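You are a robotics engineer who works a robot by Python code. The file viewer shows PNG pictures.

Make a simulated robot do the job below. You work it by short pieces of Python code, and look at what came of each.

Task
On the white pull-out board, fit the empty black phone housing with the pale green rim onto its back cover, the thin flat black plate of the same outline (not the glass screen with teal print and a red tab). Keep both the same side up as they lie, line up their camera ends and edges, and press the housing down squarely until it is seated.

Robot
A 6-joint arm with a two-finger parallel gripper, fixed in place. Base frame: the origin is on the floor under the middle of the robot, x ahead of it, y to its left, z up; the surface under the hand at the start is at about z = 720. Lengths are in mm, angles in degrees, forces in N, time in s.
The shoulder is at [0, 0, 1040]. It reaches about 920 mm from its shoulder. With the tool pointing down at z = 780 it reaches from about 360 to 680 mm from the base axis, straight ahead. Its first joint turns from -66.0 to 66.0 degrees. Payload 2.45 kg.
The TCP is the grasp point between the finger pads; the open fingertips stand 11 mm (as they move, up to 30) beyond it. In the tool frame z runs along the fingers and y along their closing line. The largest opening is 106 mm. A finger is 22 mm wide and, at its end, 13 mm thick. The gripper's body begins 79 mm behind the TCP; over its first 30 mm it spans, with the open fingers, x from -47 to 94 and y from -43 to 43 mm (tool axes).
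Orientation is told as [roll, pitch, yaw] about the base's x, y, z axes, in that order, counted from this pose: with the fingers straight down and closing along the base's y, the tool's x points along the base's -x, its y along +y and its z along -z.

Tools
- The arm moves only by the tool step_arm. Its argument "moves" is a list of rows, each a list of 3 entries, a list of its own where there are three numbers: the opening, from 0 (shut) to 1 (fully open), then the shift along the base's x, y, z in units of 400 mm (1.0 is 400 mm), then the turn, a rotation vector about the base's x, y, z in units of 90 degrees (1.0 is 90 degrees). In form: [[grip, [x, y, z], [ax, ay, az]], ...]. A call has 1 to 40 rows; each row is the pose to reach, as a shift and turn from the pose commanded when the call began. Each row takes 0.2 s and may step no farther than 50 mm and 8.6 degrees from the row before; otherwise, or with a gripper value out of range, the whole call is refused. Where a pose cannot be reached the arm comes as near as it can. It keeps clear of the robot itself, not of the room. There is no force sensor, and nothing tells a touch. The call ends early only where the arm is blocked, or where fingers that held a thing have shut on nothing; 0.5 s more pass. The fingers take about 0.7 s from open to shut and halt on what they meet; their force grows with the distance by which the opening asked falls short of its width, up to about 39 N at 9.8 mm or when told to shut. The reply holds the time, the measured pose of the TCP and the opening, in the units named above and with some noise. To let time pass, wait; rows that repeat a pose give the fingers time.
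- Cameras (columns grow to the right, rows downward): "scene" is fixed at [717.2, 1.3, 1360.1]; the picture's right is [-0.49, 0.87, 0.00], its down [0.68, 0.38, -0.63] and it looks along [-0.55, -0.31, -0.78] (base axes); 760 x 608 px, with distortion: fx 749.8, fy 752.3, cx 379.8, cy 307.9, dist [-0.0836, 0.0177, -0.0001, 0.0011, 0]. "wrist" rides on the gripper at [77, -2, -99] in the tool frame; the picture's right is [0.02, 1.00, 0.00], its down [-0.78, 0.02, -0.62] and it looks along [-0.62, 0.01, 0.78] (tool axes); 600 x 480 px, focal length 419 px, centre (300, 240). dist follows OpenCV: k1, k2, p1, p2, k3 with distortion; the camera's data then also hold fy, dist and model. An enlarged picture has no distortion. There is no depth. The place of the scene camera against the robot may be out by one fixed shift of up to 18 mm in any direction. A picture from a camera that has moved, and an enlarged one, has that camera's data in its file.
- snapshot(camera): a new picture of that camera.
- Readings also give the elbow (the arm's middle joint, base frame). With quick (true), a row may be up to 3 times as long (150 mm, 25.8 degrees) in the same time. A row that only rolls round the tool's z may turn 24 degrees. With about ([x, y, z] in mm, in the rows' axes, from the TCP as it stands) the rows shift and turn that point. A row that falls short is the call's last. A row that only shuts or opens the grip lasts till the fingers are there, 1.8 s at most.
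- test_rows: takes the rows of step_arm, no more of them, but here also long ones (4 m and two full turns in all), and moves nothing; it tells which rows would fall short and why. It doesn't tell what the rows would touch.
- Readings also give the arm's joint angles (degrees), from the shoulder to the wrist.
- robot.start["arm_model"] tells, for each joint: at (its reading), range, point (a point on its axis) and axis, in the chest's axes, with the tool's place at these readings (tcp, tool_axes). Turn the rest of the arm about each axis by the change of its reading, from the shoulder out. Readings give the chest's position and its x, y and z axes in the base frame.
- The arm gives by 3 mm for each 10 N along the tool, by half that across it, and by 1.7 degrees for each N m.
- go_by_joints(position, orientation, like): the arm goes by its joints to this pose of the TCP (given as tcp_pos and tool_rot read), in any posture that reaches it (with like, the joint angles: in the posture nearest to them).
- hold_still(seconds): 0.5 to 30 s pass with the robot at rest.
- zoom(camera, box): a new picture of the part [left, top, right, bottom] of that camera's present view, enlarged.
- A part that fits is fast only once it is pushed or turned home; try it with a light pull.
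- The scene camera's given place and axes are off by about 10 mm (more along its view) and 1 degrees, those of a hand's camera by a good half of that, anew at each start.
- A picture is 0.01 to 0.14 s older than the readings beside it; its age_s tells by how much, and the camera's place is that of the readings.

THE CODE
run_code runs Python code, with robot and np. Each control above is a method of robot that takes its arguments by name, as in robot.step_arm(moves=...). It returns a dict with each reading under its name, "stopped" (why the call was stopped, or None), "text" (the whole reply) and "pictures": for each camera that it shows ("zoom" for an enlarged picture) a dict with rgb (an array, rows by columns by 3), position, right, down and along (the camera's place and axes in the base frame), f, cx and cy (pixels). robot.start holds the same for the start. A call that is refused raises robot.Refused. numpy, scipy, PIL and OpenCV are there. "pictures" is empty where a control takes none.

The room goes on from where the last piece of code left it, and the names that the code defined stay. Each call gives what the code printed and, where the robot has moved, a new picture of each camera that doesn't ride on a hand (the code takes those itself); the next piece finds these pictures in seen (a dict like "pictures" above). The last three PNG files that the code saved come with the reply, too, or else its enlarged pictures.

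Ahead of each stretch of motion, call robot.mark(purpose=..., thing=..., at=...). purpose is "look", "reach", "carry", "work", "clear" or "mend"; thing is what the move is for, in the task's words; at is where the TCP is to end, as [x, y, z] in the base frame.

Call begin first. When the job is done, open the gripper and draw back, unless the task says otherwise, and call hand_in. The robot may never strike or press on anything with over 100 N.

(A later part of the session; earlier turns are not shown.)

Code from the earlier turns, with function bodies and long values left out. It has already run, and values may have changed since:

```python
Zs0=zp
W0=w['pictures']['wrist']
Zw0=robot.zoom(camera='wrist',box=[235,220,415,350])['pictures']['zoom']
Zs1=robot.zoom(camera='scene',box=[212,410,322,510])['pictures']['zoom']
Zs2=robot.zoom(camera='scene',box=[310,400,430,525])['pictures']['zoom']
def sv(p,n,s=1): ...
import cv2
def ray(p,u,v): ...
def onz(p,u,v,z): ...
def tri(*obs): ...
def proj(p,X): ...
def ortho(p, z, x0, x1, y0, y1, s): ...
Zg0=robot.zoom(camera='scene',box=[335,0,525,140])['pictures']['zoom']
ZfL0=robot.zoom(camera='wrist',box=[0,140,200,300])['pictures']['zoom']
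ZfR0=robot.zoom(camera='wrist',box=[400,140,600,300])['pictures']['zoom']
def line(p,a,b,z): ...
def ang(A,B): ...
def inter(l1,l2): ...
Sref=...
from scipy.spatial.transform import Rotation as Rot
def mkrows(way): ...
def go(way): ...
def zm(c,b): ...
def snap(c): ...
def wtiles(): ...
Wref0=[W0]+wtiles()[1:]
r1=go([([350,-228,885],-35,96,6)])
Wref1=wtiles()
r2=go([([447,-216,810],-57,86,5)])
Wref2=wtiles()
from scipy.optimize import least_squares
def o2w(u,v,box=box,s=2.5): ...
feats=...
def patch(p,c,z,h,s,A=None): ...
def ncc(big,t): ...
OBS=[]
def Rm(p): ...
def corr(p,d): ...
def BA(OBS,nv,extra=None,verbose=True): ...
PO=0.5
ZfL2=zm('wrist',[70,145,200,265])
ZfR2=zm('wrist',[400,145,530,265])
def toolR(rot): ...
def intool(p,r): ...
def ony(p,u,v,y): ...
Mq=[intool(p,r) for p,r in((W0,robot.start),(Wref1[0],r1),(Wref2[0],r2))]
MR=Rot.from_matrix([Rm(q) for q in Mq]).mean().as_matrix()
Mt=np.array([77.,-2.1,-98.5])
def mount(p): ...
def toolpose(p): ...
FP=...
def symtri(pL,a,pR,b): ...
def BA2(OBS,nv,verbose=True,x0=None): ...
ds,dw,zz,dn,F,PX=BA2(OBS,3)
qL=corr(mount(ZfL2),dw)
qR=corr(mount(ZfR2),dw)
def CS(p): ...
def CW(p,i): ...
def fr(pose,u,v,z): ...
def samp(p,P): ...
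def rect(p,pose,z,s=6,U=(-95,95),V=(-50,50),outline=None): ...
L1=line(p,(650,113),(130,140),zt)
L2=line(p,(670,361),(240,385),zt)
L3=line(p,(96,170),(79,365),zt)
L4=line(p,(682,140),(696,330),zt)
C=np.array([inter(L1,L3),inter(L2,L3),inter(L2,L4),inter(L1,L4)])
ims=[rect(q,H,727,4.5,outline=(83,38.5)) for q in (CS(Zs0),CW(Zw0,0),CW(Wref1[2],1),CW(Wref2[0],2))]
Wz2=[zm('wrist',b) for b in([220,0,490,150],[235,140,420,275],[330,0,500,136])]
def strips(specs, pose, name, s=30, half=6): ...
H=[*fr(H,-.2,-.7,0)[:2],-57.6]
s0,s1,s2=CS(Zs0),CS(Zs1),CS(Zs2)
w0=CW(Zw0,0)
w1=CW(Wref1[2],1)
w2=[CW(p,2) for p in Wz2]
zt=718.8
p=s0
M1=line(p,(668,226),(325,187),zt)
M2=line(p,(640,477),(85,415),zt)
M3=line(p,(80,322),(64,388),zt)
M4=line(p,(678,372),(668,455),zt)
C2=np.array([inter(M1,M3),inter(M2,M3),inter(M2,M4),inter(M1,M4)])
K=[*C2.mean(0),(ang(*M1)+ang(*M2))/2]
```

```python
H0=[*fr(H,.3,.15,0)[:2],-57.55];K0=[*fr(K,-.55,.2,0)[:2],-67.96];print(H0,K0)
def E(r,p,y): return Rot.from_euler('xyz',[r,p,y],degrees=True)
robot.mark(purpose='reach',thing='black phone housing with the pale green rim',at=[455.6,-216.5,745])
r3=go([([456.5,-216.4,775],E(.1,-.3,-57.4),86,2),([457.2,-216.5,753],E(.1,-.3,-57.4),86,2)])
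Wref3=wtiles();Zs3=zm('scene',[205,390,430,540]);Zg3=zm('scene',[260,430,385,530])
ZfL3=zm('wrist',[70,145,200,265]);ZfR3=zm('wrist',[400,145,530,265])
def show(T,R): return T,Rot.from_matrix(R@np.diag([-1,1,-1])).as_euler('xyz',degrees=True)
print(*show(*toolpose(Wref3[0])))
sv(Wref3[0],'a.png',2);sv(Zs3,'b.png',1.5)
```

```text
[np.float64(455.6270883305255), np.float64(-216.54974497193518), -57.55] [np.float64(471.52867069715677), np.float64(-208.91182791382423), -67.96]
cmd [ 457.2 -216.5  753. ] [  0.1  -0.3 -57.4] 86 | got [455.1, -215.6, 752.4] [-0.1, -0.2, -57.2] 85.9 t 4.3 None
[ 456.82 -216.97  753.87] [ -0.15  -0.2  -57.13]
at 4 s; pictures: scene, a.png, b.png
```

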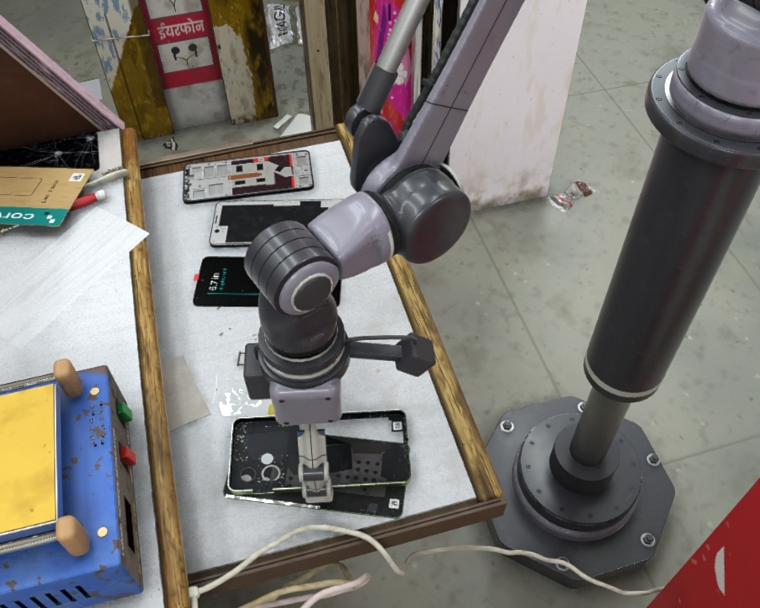

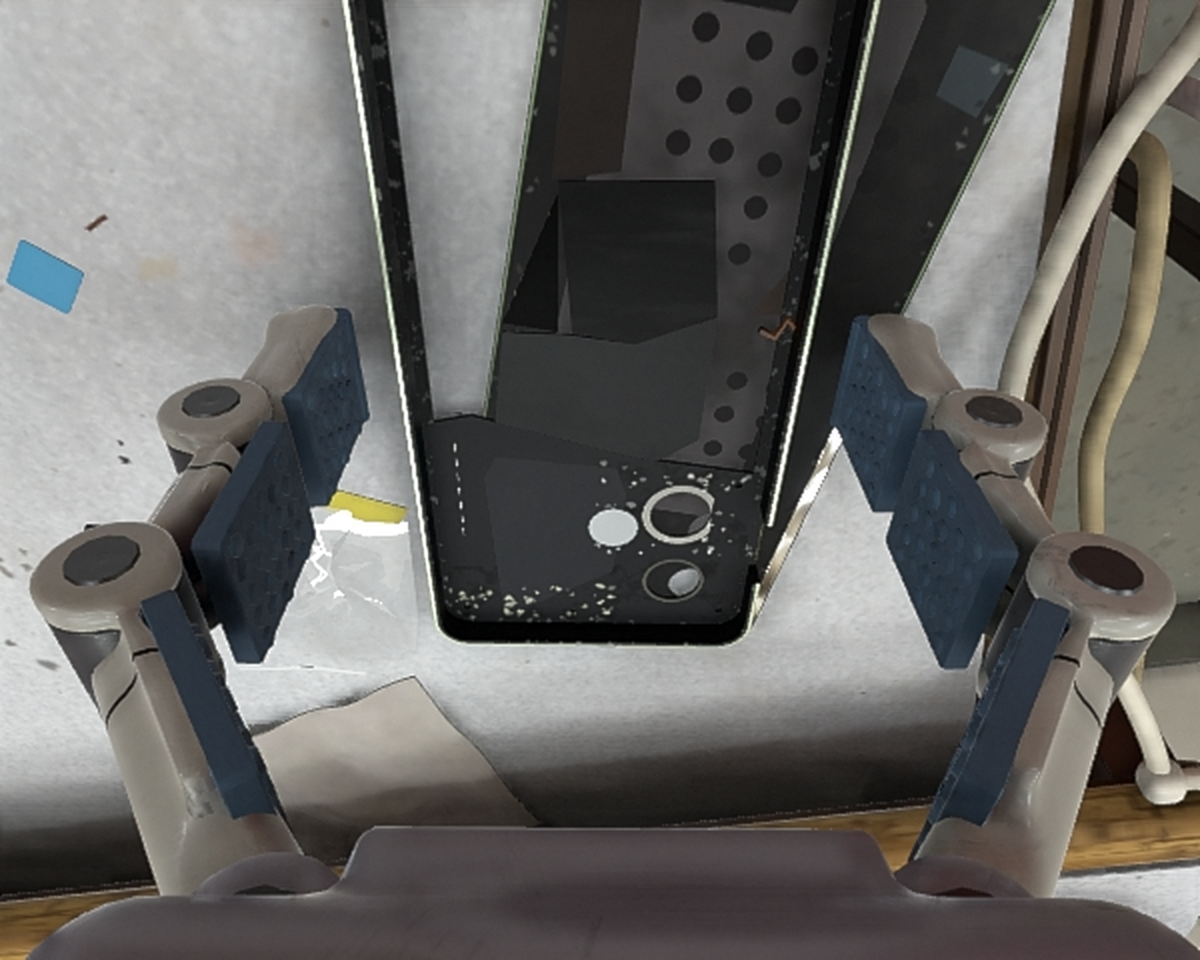

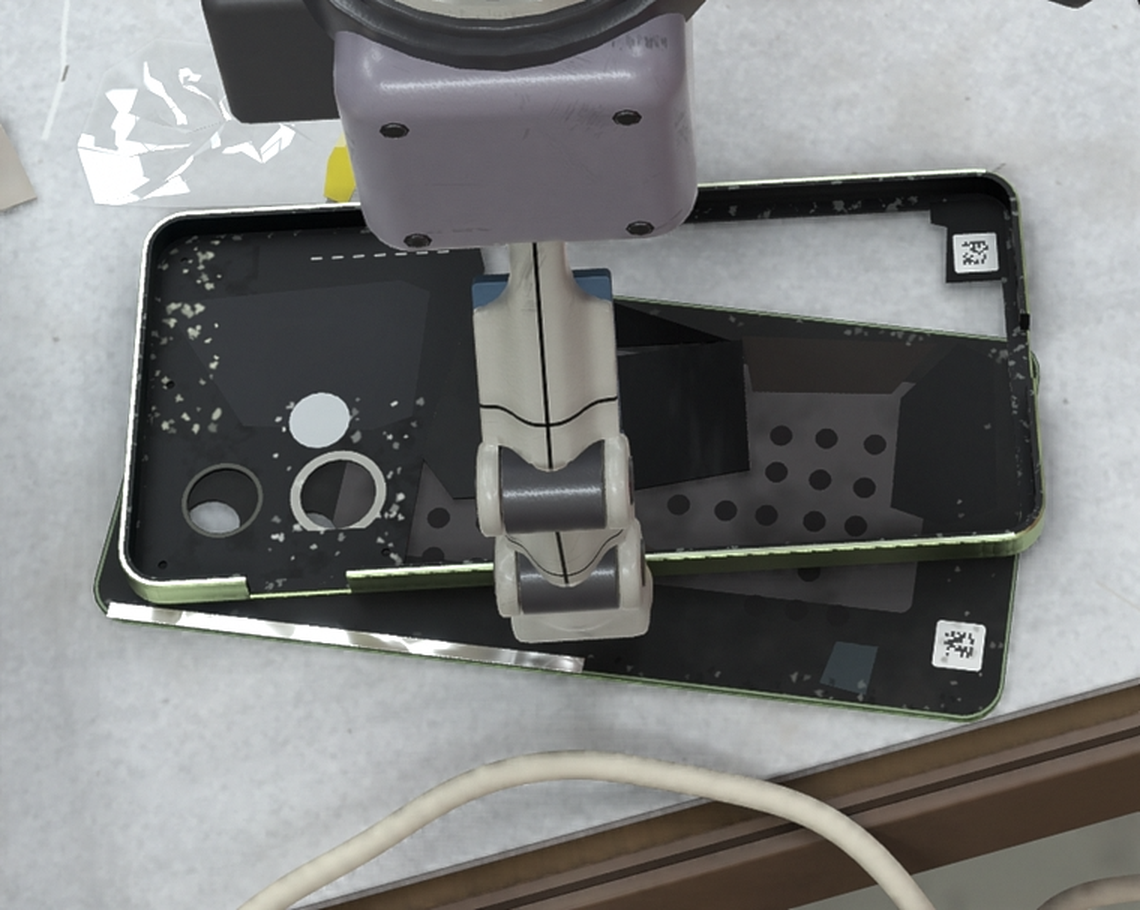

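```python
def match(X,ref,cands,h,srch=2.5,s=5,hp=False):
    t,m=patch(ref,X[:2],X[2],h,s)
    if m<0:return None
    best=max(((patch(p,X[:2],X[2],h+srch,s),i) for i,p in enumerate(cands)),key=lambda x:(x[0][1]>0,cands[x[1]]['f'],x[0][1]))
    (big,m),i=best
    if m<0:return None
    if hp:
        big=big-cv2.GaussianBlur(big,(0,0),10);t=t-cv2.GaussianBlur(t,(0,0),10)
    d,sc=ncc(big,t)
    if d is None:return None
    return i,proj(cands[i],[*(X[:2]+d/s),X[2]])[0],sc
def hs(k): return 5 if k.startswith('qr') else {'c':3.4,'b':7,'f':7}[feats[k][2]]
Wall=[Wref0,Wref1,Wref2,Wref3];dn=np.vstack([dn[:3],np.zeros(6)])
PX2=dict(PX);ref=CS(Sref[1])
for x in range(300,560,14):
    for y in range(-380,-80,14):
        t,m=patch(ref,(x,y),zz[0],9,2)
        if m>0 and t.min()>110 and t.max()<250 and np.abs(t[...,0]-t[...,2]).max()<30:
            k=f'b{x}_{y}';PX2[k]=np.array([x,y,zz[0]]);feats[k]=(0,0,'b')
OB2=[]
for k,X in PX2.items():
    OB2.append((k,0,Sref[1],proj(ref,X)[0],.2))
    for vi,Ws in enumerate(Wall):
        m=match(X,ref,[CW(p,vi) for p in Ws],hs(k),hp='_' in k)
        if m and m[2]>(.72 if '_' in k else .9): OB2.append((k,vi+1,Ws[m[0]],m[1],.35 if '_' in k else .2))
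print([sum(o[1]==i for o in OB2) for i in range(5)])
import inspect
ds,dw,zz,dn,F,PX=BA2(OB2,4)
for i,Ws in enumerate(Wall): print(*show(*toolpose(corr(Ws[0],dn[i]))))
for k in('d1','d4','qrC','qrH','disk','blue'):print(k,PX[k],PX[k]-PX2[k])
```

```text
[133, 120, 103, 49, 25]
cost 74.25398500388096
scene [ 3.61  3.46 12.92 -0.3  -0.63  0.55] [0.75 0.72 1.39 0.03 0.05 0.06]
wrist [ -0.63   6.02 -10.06  -0.18   0.17   0.31] [0.2  0.48 0.68 0.05 0.07 0.04]
z [718.3  719.55] [0.82 0.83]
[[-0.44  0.33  0.39  0.05  0.05  0.03]
 [-0.3   0.12 -0.95 -0.04 -0.09  0.06]
 [ 0.88  0.04 -0.37  0.01 -0.05  0.03]
 [-0.43 -1.52  0.49 -0.01 -0.    0.1 ]]
[[ 10.68  53.18  10.26]
 [-10.71  53.26  10.03]
 [ 10.97  54.49 -15.21]
 [-10.84  54.64 -15.49]
 [ 10.51  54.52 -22.81]
 [-10.21  54.55 -22.8 ]]
rms 0.5481799888282185
out b440_-380 3 [ -8.89 -12.2 ]
[ 195.85 -246.57  945.45] [-0.04  0.03  0.01]
[ 348.88 -227.14  885.  ] [ -0.18   0.38 -35.13]
[ 445.26 -215.88  808.6 ] [ -0.08   0.31 -57.23]
[ 455.97 -216.49  752.55] [ -0.1   -0.21 -57.2 ]
d1 [ 448.13 -161.19  719.54] [0.32 0.19 0.7 ]
d4 [ 487.13 -217.79  719.55] [0.27 0.27 0.73]
qrC [ 466.53 -130.74  719.54] [0.28 0.15 0.72]
qrH [ 396.62 -166.18  720.54] [0.38 0.19 0.62]
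disk [ 485.82 -255.8   720.57] [0.31 0.37 0.77]
blue [ 364.73 -263.84  718.35] [0.48 0.35 0.56]
at 4 s; pictures: none, as the robot has not moved
```

```python
def onx(p,u,v,x):
    o,d=ray(p,u,v);return o+d*(x-o[0])/d[0]
qL=corr(mount(ZfL2),dw);q0=corr(mount(ZfL0),dw)
for a in((780,62),(890,72),(924,92),(365,447)):print(onx(qL,a[0]/2,a[1]/2,10.7))
for a in((715,155),(795,163),(826,178),(328,477)):print(onx(q0,a[0]/2,a[1]/2,10.7))
# proximal knuckle caps at three openings -> link circle
for Ws,pts_ in((Wref0,[(110,438),(1092,451)]),(Wref1,[(163,416),(1040,428)]),(Wref2,[(211,400),(994,410)])):
    q=corr(mount(Ws[0]),dw);print([onx(q,a/2,b/2,11.5) for a,b in pts_])
s0,s1,s2=CS(Zs0),CS(Zs1),CS(Zs2);w0=CW(Zw0,0);w1=CW(Wref1[2],1);w3=[CW(p,3) for p in Wref3]
H=[H0[0]+.3,H0[1]+.25,-57.55];K=[K0[0]+.3,K0[1]+.25,-67.96];zt=727.1
strips([(s0,zt,'v',-38,(-70,70),'s0'),(s0,zt,'v',38,(-70,38),'s0'),(s2,zt,'u',-82,(-28,28),'s2'),(s1,zt,'u',82,(-28,28),'s1'),
(w0,zt,'v',-38,(-70,70),'w0'),(w0,zt,'v',38,(-70,38),'w0'),(w0,zt,'u',-82,(-28,28),'w0'),(w0,zt,'u',82,(-28,28),'w0'),
(w3[5],zt,'v',-38,(-25,70),'w3'),(w3[5],zt,'v',38,(-25,70),'w3'),(w1,zt,'u',-82,(-28,28),'w1'),(w3[5],zt,'u',82,(-28,28),'w3')],H,'a.png')
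zt=719.5
strips([(s2,zt,'v',-38,(-70,15),'s2'),(s2,zt,'v',38,(-70,-8),'s2'),(s2,zt,'u',-82,(8,28),'s2'),(s1,zt,'u',82,(14,29),'s1'),
(w3[1],zt,'v',-38,(-45,5),'w3'),(w3[2],zt,'v',38,(-55,-20),'w3'),(w1,zt,'u',-82,(12,28),'w1'),(w1,zt,'v',-38,(-70,15),'w1')],K,'b.png')
```

```text
[ 10.7  -49.87  22.25]
[ 10.7  -44.96  21.47]
[ 10.7  -43.11  19.69]
[ 10.7  -56.96  -8.1 ]
[ 10.7  -59.89  12.65]
[ 10.7  -55.32  11.89]
[ 10.7  -53.17  10.29]
[ 10.7  -67.35 -17.5 ]
[array([ 11.5 , -66.6 , -18.36]), array([ 11.5 ,  66.34, -18.7 ])]
[array([ 11.5 , -61.68, -13.03]), array([ 11.5 ,  61.42, -13.34])]
[array([ 11.5 , -56.52,  -8.85]), array([11.5 , 56.54, -8.9 ])]
at 4 s; pictures: a.png, b.png
```

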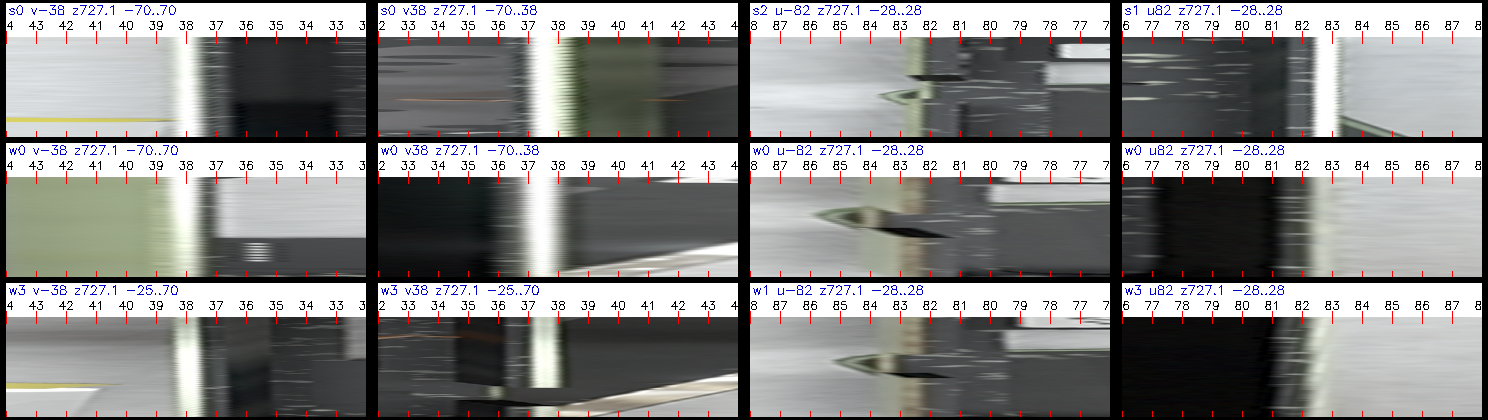

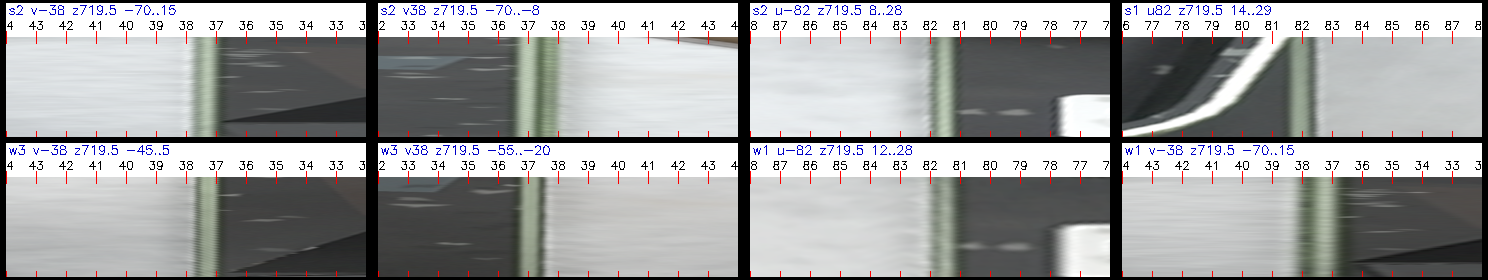

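```python
H0=[*fr(H,.1,-.15,0)[:2],-57.55];K0=[*fr(K,.2,-.2,0)[:2],-67.96];print(H0,K0)
PXb={k:v for k,v in PX.items() if feats[k][2]=='b' and k!='b440_-380'};PXc={k:v for k,v in PX.items() if feats[k][2]=='c'}
def locate(Ws,pts,refs=None,init=np.zeros(6),verbose=True):
    d=np.array(init,float)
    for it,sr in enumerate((3.5,1.5)):
        ob=[];cands=[corr(p,dw+d) for p in Ws]
        for k,X in pts.items():
            m=match(X,CS(Sref[1]),cands,hs(k),srch=sr,hp='_' in k)
            if m and m[2]>(.66 if '_' in k else .88): ob.append((k,X,Ws[m[0]],m[1]))
        def res(d): return np.r_[np.concatenate([(proj(corr(p,dw+d),X)[0]-uv-PO)/.35 for k,X,p,uv in ob]),d/[.8,.8,.8,.12,.12,.12]]
        s=least_squares(res,d,loss='cauchy' if it else 'soft_l1',f_scale=2);d=s.x
    if verbose: print('n',len(ob),'med',np.median(np.abs(s.fun)).round(2),d,'tool',*show(*toolpose(corr(Ws[0],d))))
    return d
locate(Wref3,PXb)
Q=E(.2,-.15,-57.7)
r4=go([([457.1,-216.4,746.5],Q,86,2),([457.1,-216.4,746.5],Q,68,2)])
W4=wtiles();Zs4=zm('scene',[205,390,430,540])
ZfL4=zm('wrist',[110,140,230,250]);ZfR4=zm('wrist',[370,140,490,250])
d4=locate(W4,PXb)
sv(W4[0],'a.png',2);sv(Zs4,'b.png',1.5);sv(np.hstack([ZfL4['rgb'],ZfR4['rgb']]),'c.png',1.5)
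```

```text
[np.float64(455.8541656700763), np.float64(-216.4646154835284), -57.55] [np.float64(471.7183370360797), np.float64(-208.92226309430745), -67.96]
n 20 med 0.19 [-0.53 -1.35  0.57 -0.   -0.03  0.1 ] tool [ 455.94 -216.72  752.59] [ -0.11  -0.2  -57.23]
cmd [ 457.1 -216.4  746.5] [  0.2   -0.15 -57.7 ] 68 | got [457.2, -216.6, 746.2] [0.0, -0.3, -57.8] 76.4 t 5.9 None
n 20 med 0.25 [-0.59  0.28  0.55 -0.02  0.06 -0.05] tool [ 457.19 -217.36  745.3 ] [ -0.09  -0.27 -57.74]
at 6 s; pictures: scene, a.png, b.png, c.png
```

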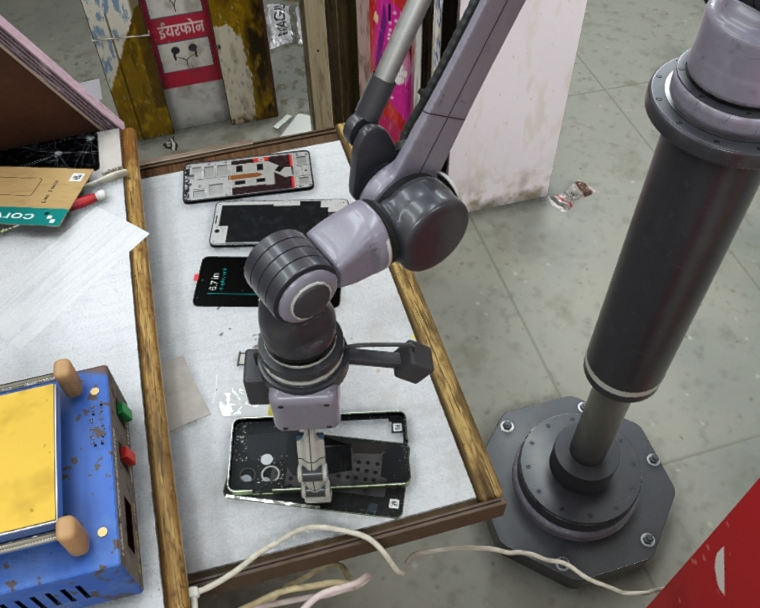

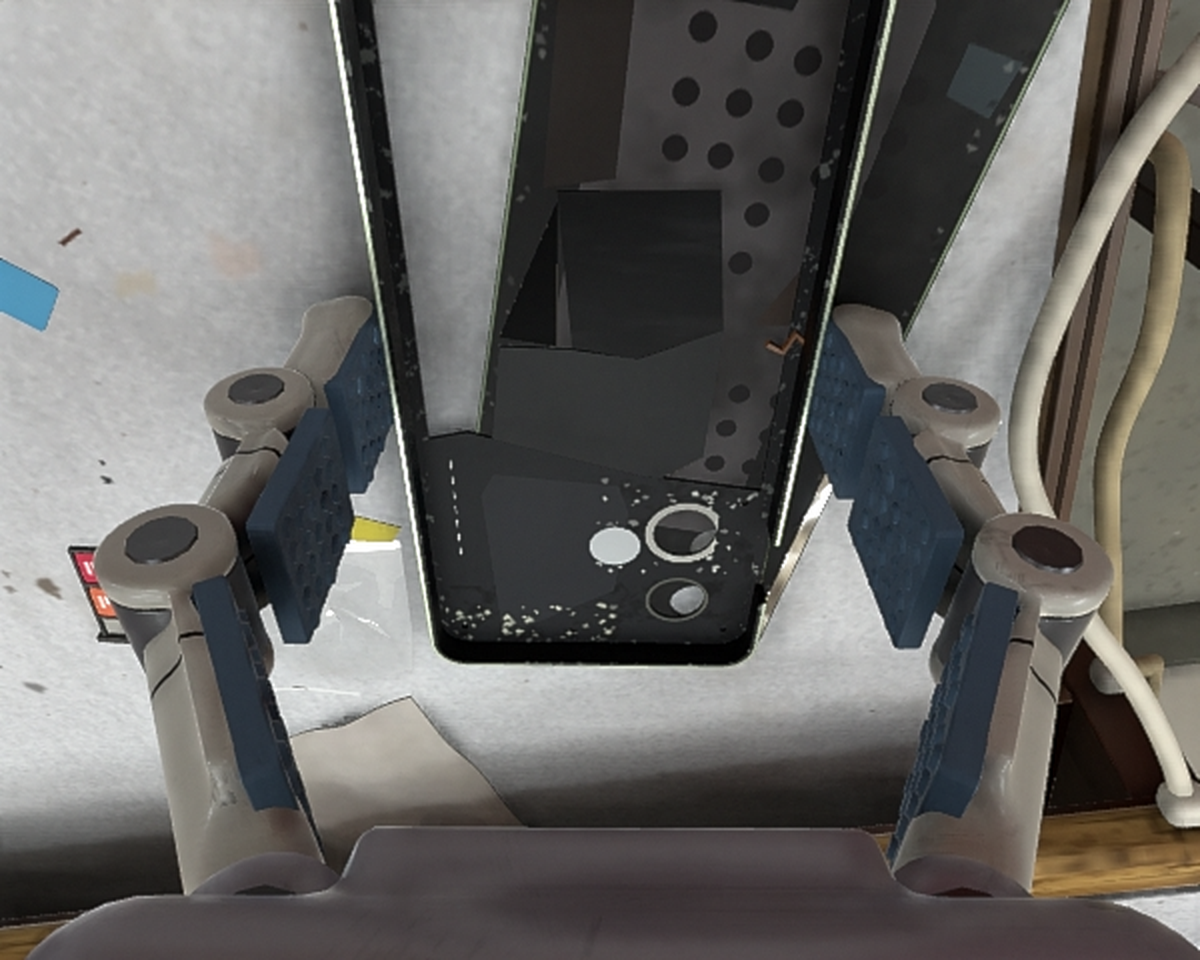

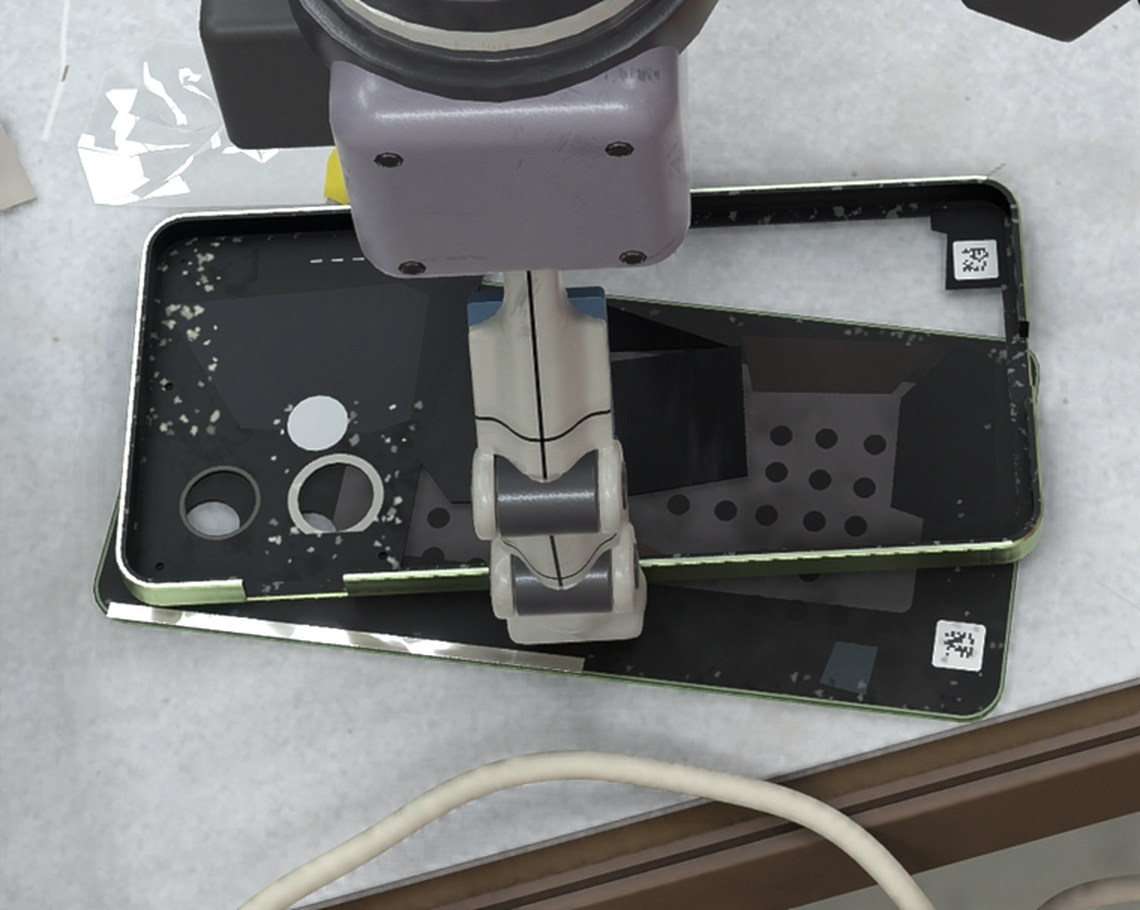

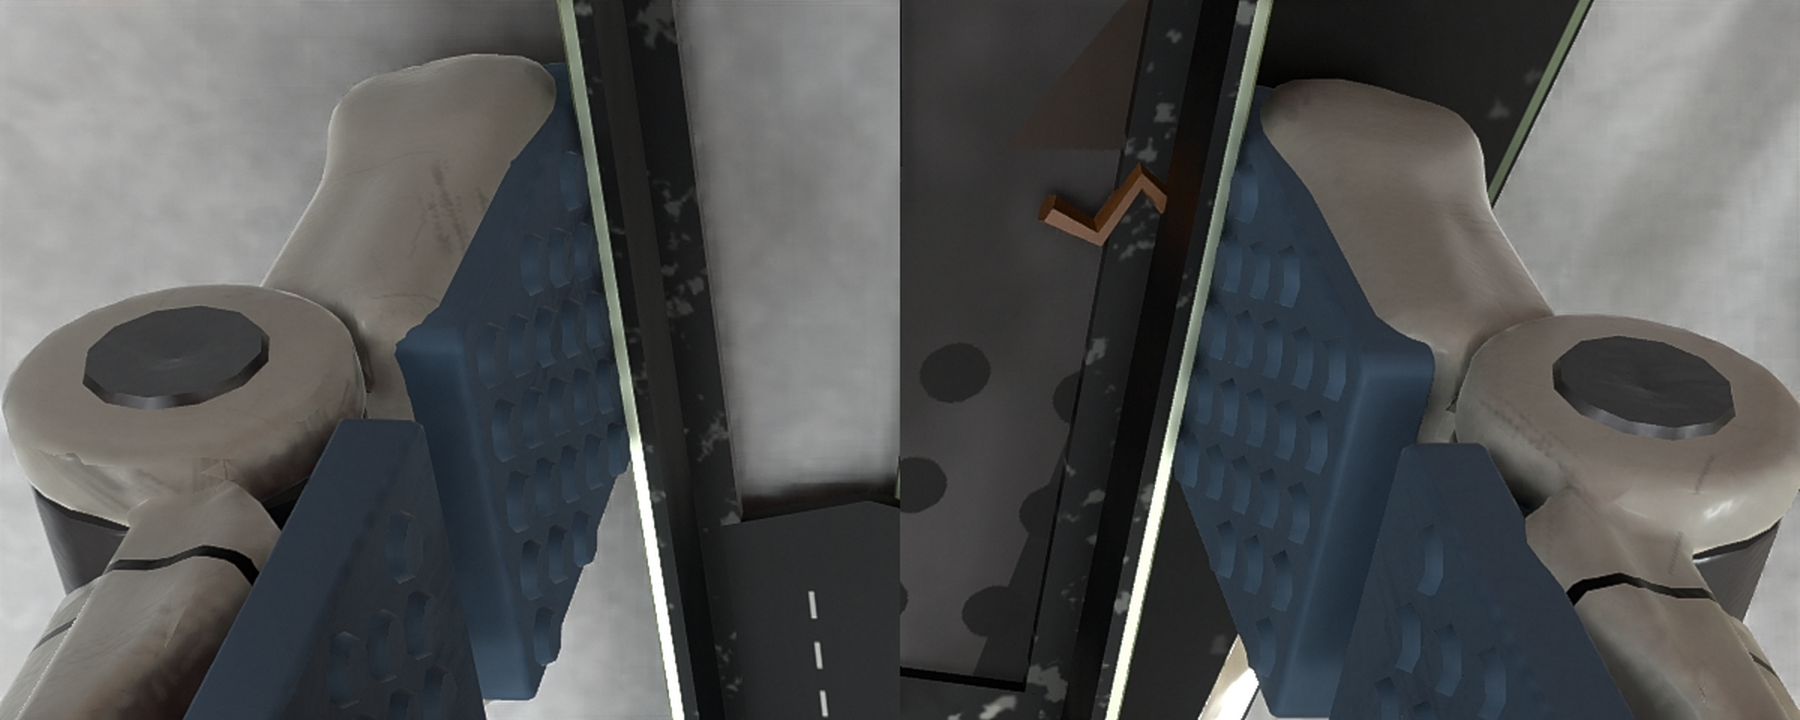

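```python
def loc(pose,X):
    t=np.radians(pose[2]);d=X[:2]-pose[:2];return np.array([d[0]*np.cos(t)+d[1]*np.sin(t),-d[0]*np.sin(t)+d[1]*np.cos(t),X[2]])
ZF=720.56
HF={'disk':(loc(H0,PX['disk']),7),'qr':(loc(H0,PX['qrH']),4.6),'dash':(np.array([46,-22.5,ZF]),5),'fl1':(np.array([72,-19,ZF]),4.5),'fl2':(np.array([74,-11,ZF]),4.5),'fl3':(np.array([73,8,ZF]),4.5),'fl4':(np.array([53,29,ZF]),3.5),'fl5':(np.array([36,11,ZF]),4)}
def sc_tiles(): return [zm('scene',b) for b in([205,390,430,540],[212,410,322,510],[310,400,430,525])]
def hpts(x,L): # x: cx,cy,dz,yaw,tilt about u,tilt about v
    return (Rot.from_euler('xyz',[x[4],x[5],x[3]],degrees=True).apply(np.atleast_2d(L)-[0,0,ZF]))+[x[0],x[1],ZF+x[2]]
def lpatch(p,x,L,h,s):
    n=int(2*h*s)+1;g=(np.arange(n)-(n-1)/2)/s;V,U=np.meshgrid(g,g)
    P=hpts(x,np.c_[U.ravel()+L[0],V.ravel()+L[1],np.full(n*n,L[2])]);uv=(proj(p,P)-PO).reshape(n,n,2).astype(np.float32);Hh,Ww=p['rgb'].shape[:2]
    return cv2.remap(p['rgb'].astype(np.float32),uv[...,0],uv[...,1],cv2.INTER_CUBIC),min(uv.min(),Ww-1-uv[...,0].max(),Hh-1-uv[...,1].max())
def bestp(ps,x,L,h,s):
    (im,m),p=max(((lpatch(p,x,L,h,s),p) for p in ps),key=lambda a:(a[0][1]>0,a[1]['f']));return (im,p) if m>0 else (None,None)
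def track(FE,xref,x,S,W,prior=(9,9,9,9,1,1)):
    x=np.array(x,float);xi=x.copy()
    for sr in(3,1.2):
        ob=[]
        for k,(L,h) in FE.items():
            for lab,refs,cur in(('s',[s0,s1,s2],S),('w',w3,W)):
                if not cur:continue
                t,_=bestp(refs,xref,L,h,6);big,p=bestp(cur,x,L,h+sr,6)
                if t is None or big is None:continue
                d,sc=ncc(big,t)
                if sc>.8: ob.append((lab+k,L,p,proj(p,hpts(x,L+[*(d/6),0]))[0]))
        f=lambda x:np.r_[np.concatenate([(proj(p,hpts(x,L))[0]-uv)/.3 for k,L,p,uv in ob]),(x-xi)/prior]
        s=least_squares(f,x,loss='soft_l1',f_scale=2);x=s.x
    print([o[0] for o in ob],'rms',np.sqrt((s.fun**2).mean()).round(2));print('  pose',x,'sd',np.sqrt(np.diag(np.linalg.inv(s.jac.T@s.jac))));return x
XH0=[H0[0],H0[1],0,H0[2],0,0];XK0=[K0[0],K0[1],0,K0[2],0,0]
KF={k:(loc(K0,PX[k]),hs(k)) for k in list(PXc)+['qrC']}
def measure(xh,xk=XK0):
    W=wtiles();S=[CS(p) for p in sc_tiles()];d=locate(W,PXb);W=[corr(p,dw+d) for p in W]
    print('housing');h=track(HF,XH0,xh,S,W);print('cover');k=track(KF,XK0,xk,S,W)
    return h,k,toolpose(corr(W[0],-dw*0)),S,W,d
h4,k4,_,S4,W4c,d4=measure(XH0)
```

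```text
n 20 med 0.26 [-0.6   0.26  0.55 -0.03  0.07 -0.05] tool [ 457.19 -217.36  745.29] [ -0.09  -0.27 -57.74]
housing
['sdisk', 'wdisk', 'sqr', 'sdash', 'wdash', 'sfl1', 'wfl1', 'sfl2', 'wfl2', 'sfl3', 'wfl3', 'sfl4', 'wfl4', 'sfl5', 'wfl5'] rms 3.75
  pose [ 456.79 -216.22    0.04  -58.07   -0.14    0.05] sd [0.05 0.04 0.1  0.05 0.12 0.09]
cover
['sd1', 'wd1', 'sd2', 'wd2', 'sd3', 'wd3', 'wd4', 'sd5', 'wd5', 'sd6', 'wd6', 'wd7', 'sd8', 'wd8', 'sqrC'] rms 1.49
  pose [ 471.67 -209.13   -0.19  -67.89   -0.18   -0.24] sd [0.03 0.02 0.06 0.04 0.23 0.08]
at 6 s; pictures: 078_zoom.png, 079_zoom.png, 080_zoom.png
```

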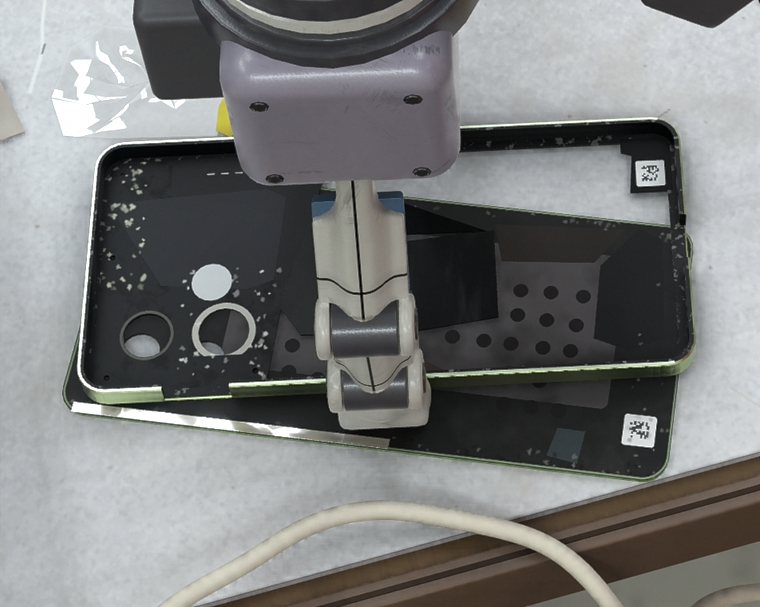

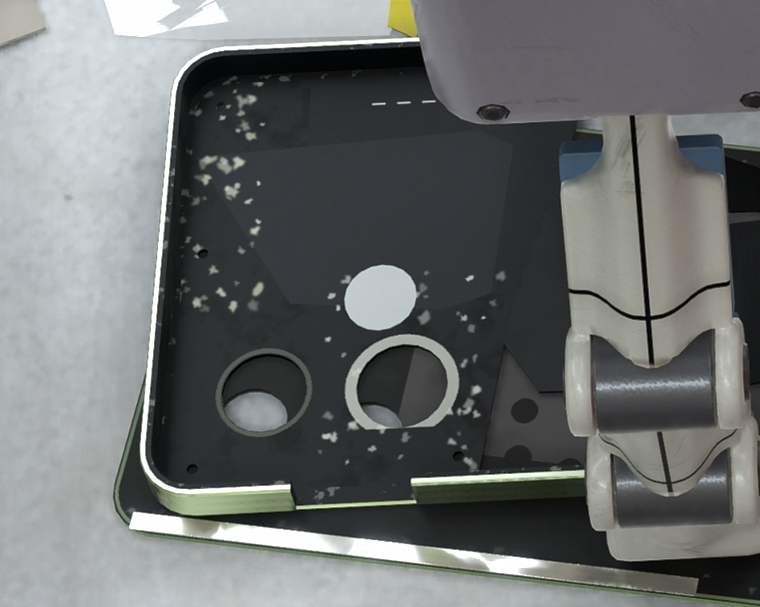

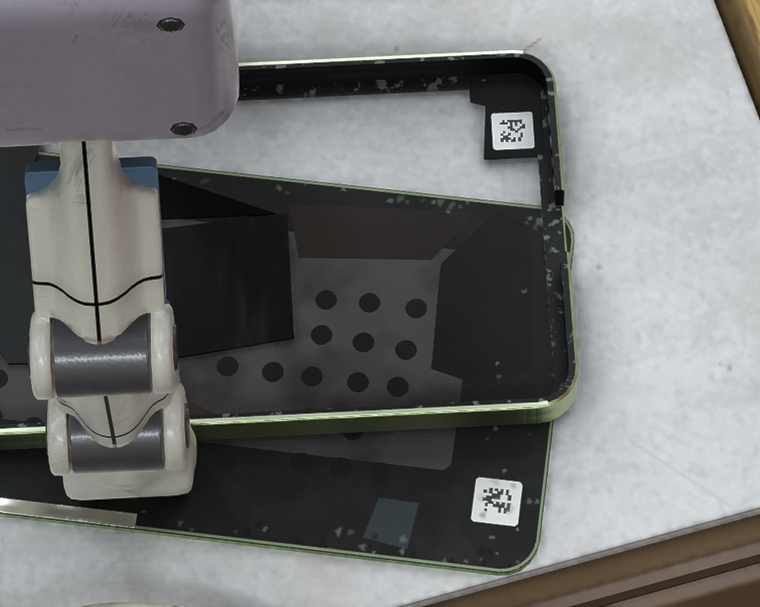

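```python
del HF['dash']
def measure(xh,xk=XK0,usec=True):
    W=wtiles();S=[CS(p) for p in sc_tiles()]
    print('cover by scene');k=track(KF,XK0,xk,S,None,prior=(9,9,.01,9,.01,.01))
    pts=dict(PXb)
    if usec and np.abs(k-XK0).max()<.12: pts.update(PXc)
    d=locate(W,pts);W=[corr(p,dw+d) for p in W]
    print('housing');h=track(HF,XH0,xh,S,W);print('cover');k=track(KF,XK0,xk,S,W)
    return h,k,S,W
robot.mark(purpose='carry',thing='phone housing onto its back cover',at=[471.8,-209.4,745.5])
Rz=lambda a:Rot.from_euler('z',a,degrees=True)
r5=go([([457.1,-216.4,754],Q,68,2),([464.4,-212.8,757],Rz(-5)*Q,68,2),([471.8,-209.2,755],Rz(-9.9)*Q,68,2),([471.8,-209.2,749.5],Rz(-9.9)*Q,68,2)])
h5,k5,S5,W5=measure([K0[0],K0[1],3,K0[2],0,0])
sv(W5[0],'a.png',2);sv(S5[0],'b.png',1.5)
```

```text
cmd [ 471.8 -209.2  749.5] [  0.2   -0.15 -67.6 ] 68 | got [471.0, -209.0, 750.7] [0.3, -0.1, -67.6] 76.4 t 8.0 None
cover by scene
['sd1', 'sd2', 'sd3', 'sd5', 'sd8', 'sqrC'] rms 0.27
  pose [ 471.72 -208.93   -0.    -67.95    0.      0.  ] sd [0.07 0.03 0.01 0.08 0.01 0.01]
n 23 med 0.21 [ 0.34  0.28 -0.31 -0.08  0.01 -0.11] tool [ 472.28 -210.04  748.72] [  0.21  -0.22 -67.52]
housing
['sdisk', 'wdisk', 'sqr', 'sfl1', 'wfl1', 'sfl2', 'wfl2', 'sfl3', 'wfl3', 'sfl4', 'wfl4', 'sfl5', 'wfl5'] rms 1.23
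  pose [ 472.1  -208.8     3.38  -67.77    0.31    0.01] sd [0.05 0.04 0.12 0.05 0.14 0.1 ]
cover
['sd1', 'sd2', 'wd2', 'sd3', 'wd3', 'sd5', 'wd5', 'sd8', 'wd8', 'sqrC'] rms 1.18
  pose [ 471.7  -209.03    0.05  -67.81    0.07   -0.44] sd [0.08 0.04 0.32 0.11 0.35 0.39]
at 8 s; pictures: scene, a.png, b.png
```

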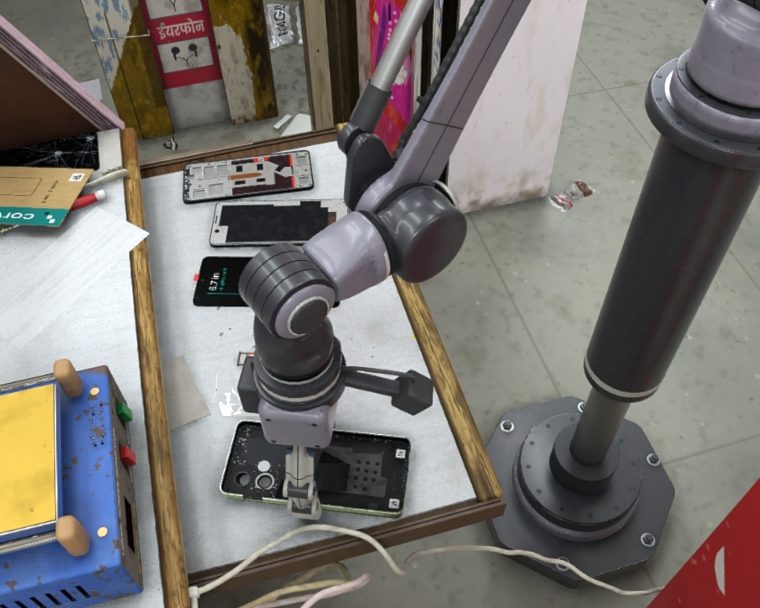

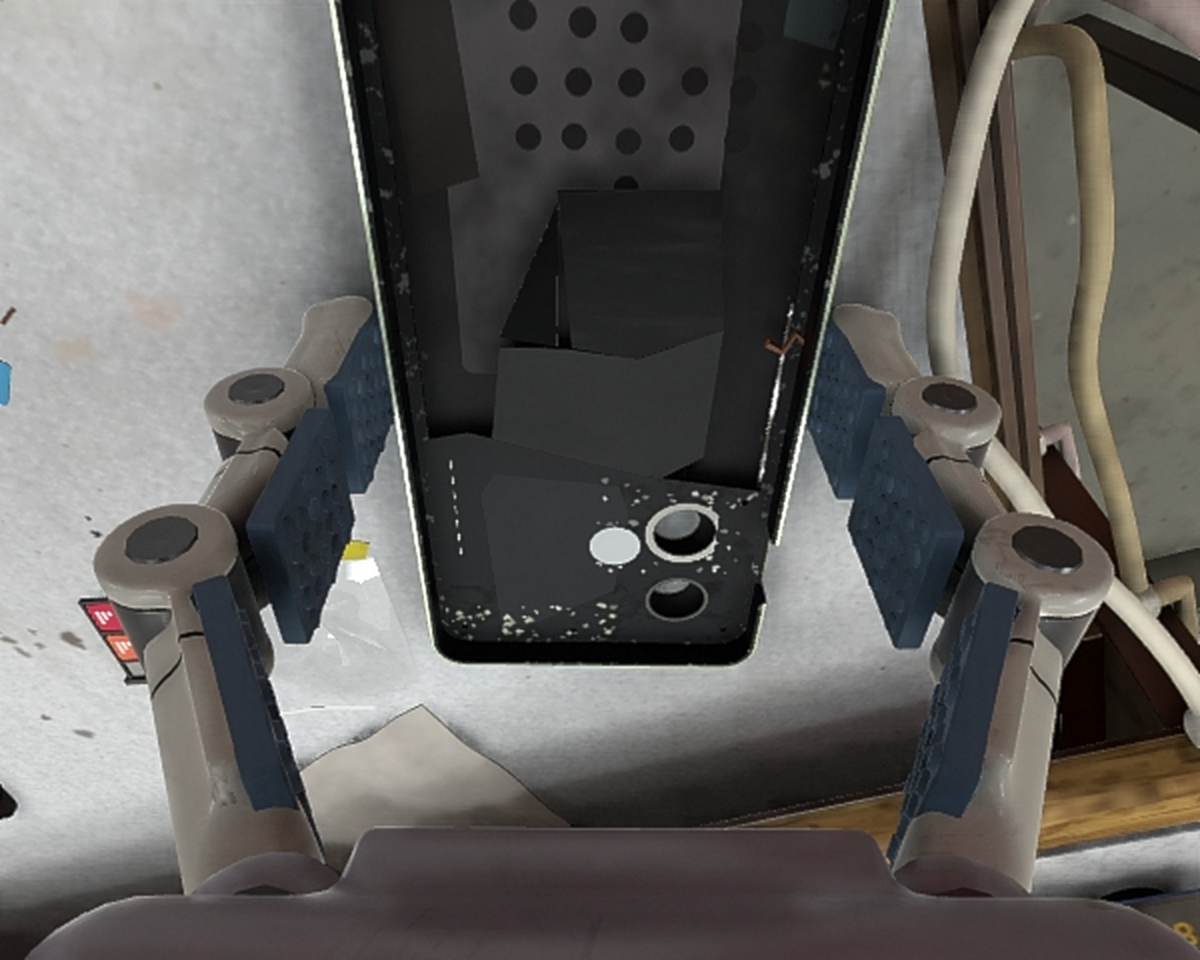

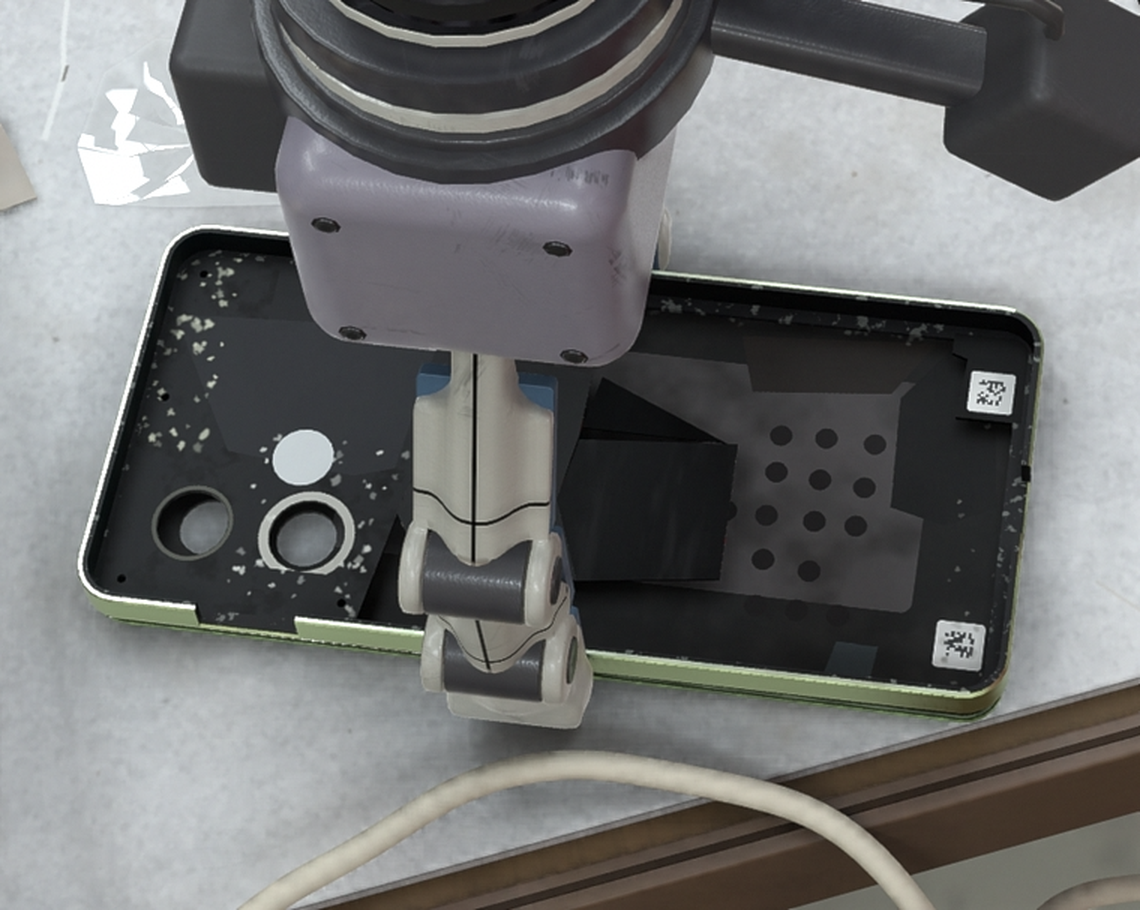

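```python
Q2=E(.1,-.15,-67.8)
r6=go([([471.45,-209.3,745.8],Q2,68,2)])
h6,k6,S6,W6=measure([K0[0],K0[1],0,K0[2],0,0])
print('diff',h6-XK0)
sv(W6[5],'a.png',2);sv(S6[1],'b.png',1.5);sv(S6[2],'c.png',1.5)
```

```text
cmd [ 471.45 -209.3   745.8 ] [  0.1   -0.15 -67.8 ] 68 | got [471.1, -209.3, 746.1] [0.2, -0.2, -67.6] 76.4 t 8.6 None
cover by scene
['sd1', 'sd2', 'sd3', 'sd5', 'sd8', 'sqrC'] rms 0.29
  pose [ 471.71 -208.92   -0.    -67.97    0.     -0.  ] sd [0.07 0.03 0.01 0.08 0.01 0.01]
n 28 med 0.23 [ 1.04  0.64  0.9  -0.02  0.07  0.03] tool [ 471.67 -209.38  745.47] [  0.19  -0.27 -67.5 ]
housing
['sdisk', 'wdisk', 'sqr', 'sfl1', 'wfl1', 'sfl2', 'wfl2', 'sfl3', 'wfl3', 'sfl4', 'wfl4', 'sfl5', 'wfl5'] rms 1.27
  pose [ 471.5  -208.16    0.11  -67.74    0.31   -0.05] sd [0.05 0.04 0.12 0.05 0.15 0.1 ]
cover
['sd1', 'sd2', 'wd2', 'sd3', 'wd3', 'sd5', 'wd5', 'sd8', 'wd8', 'sqrC'] rms 1.23
  pose [ 471.69 -209.01    0.11  -67.8     0.01   -0.57] sd [0.08 0.04 0.32 0.11 0.36 0.39]
diff [-0.22  0.77  0.11  0.22  0.31 -0.05]
at 9 s; pictures: scene, a.png, b.png, c.png
```

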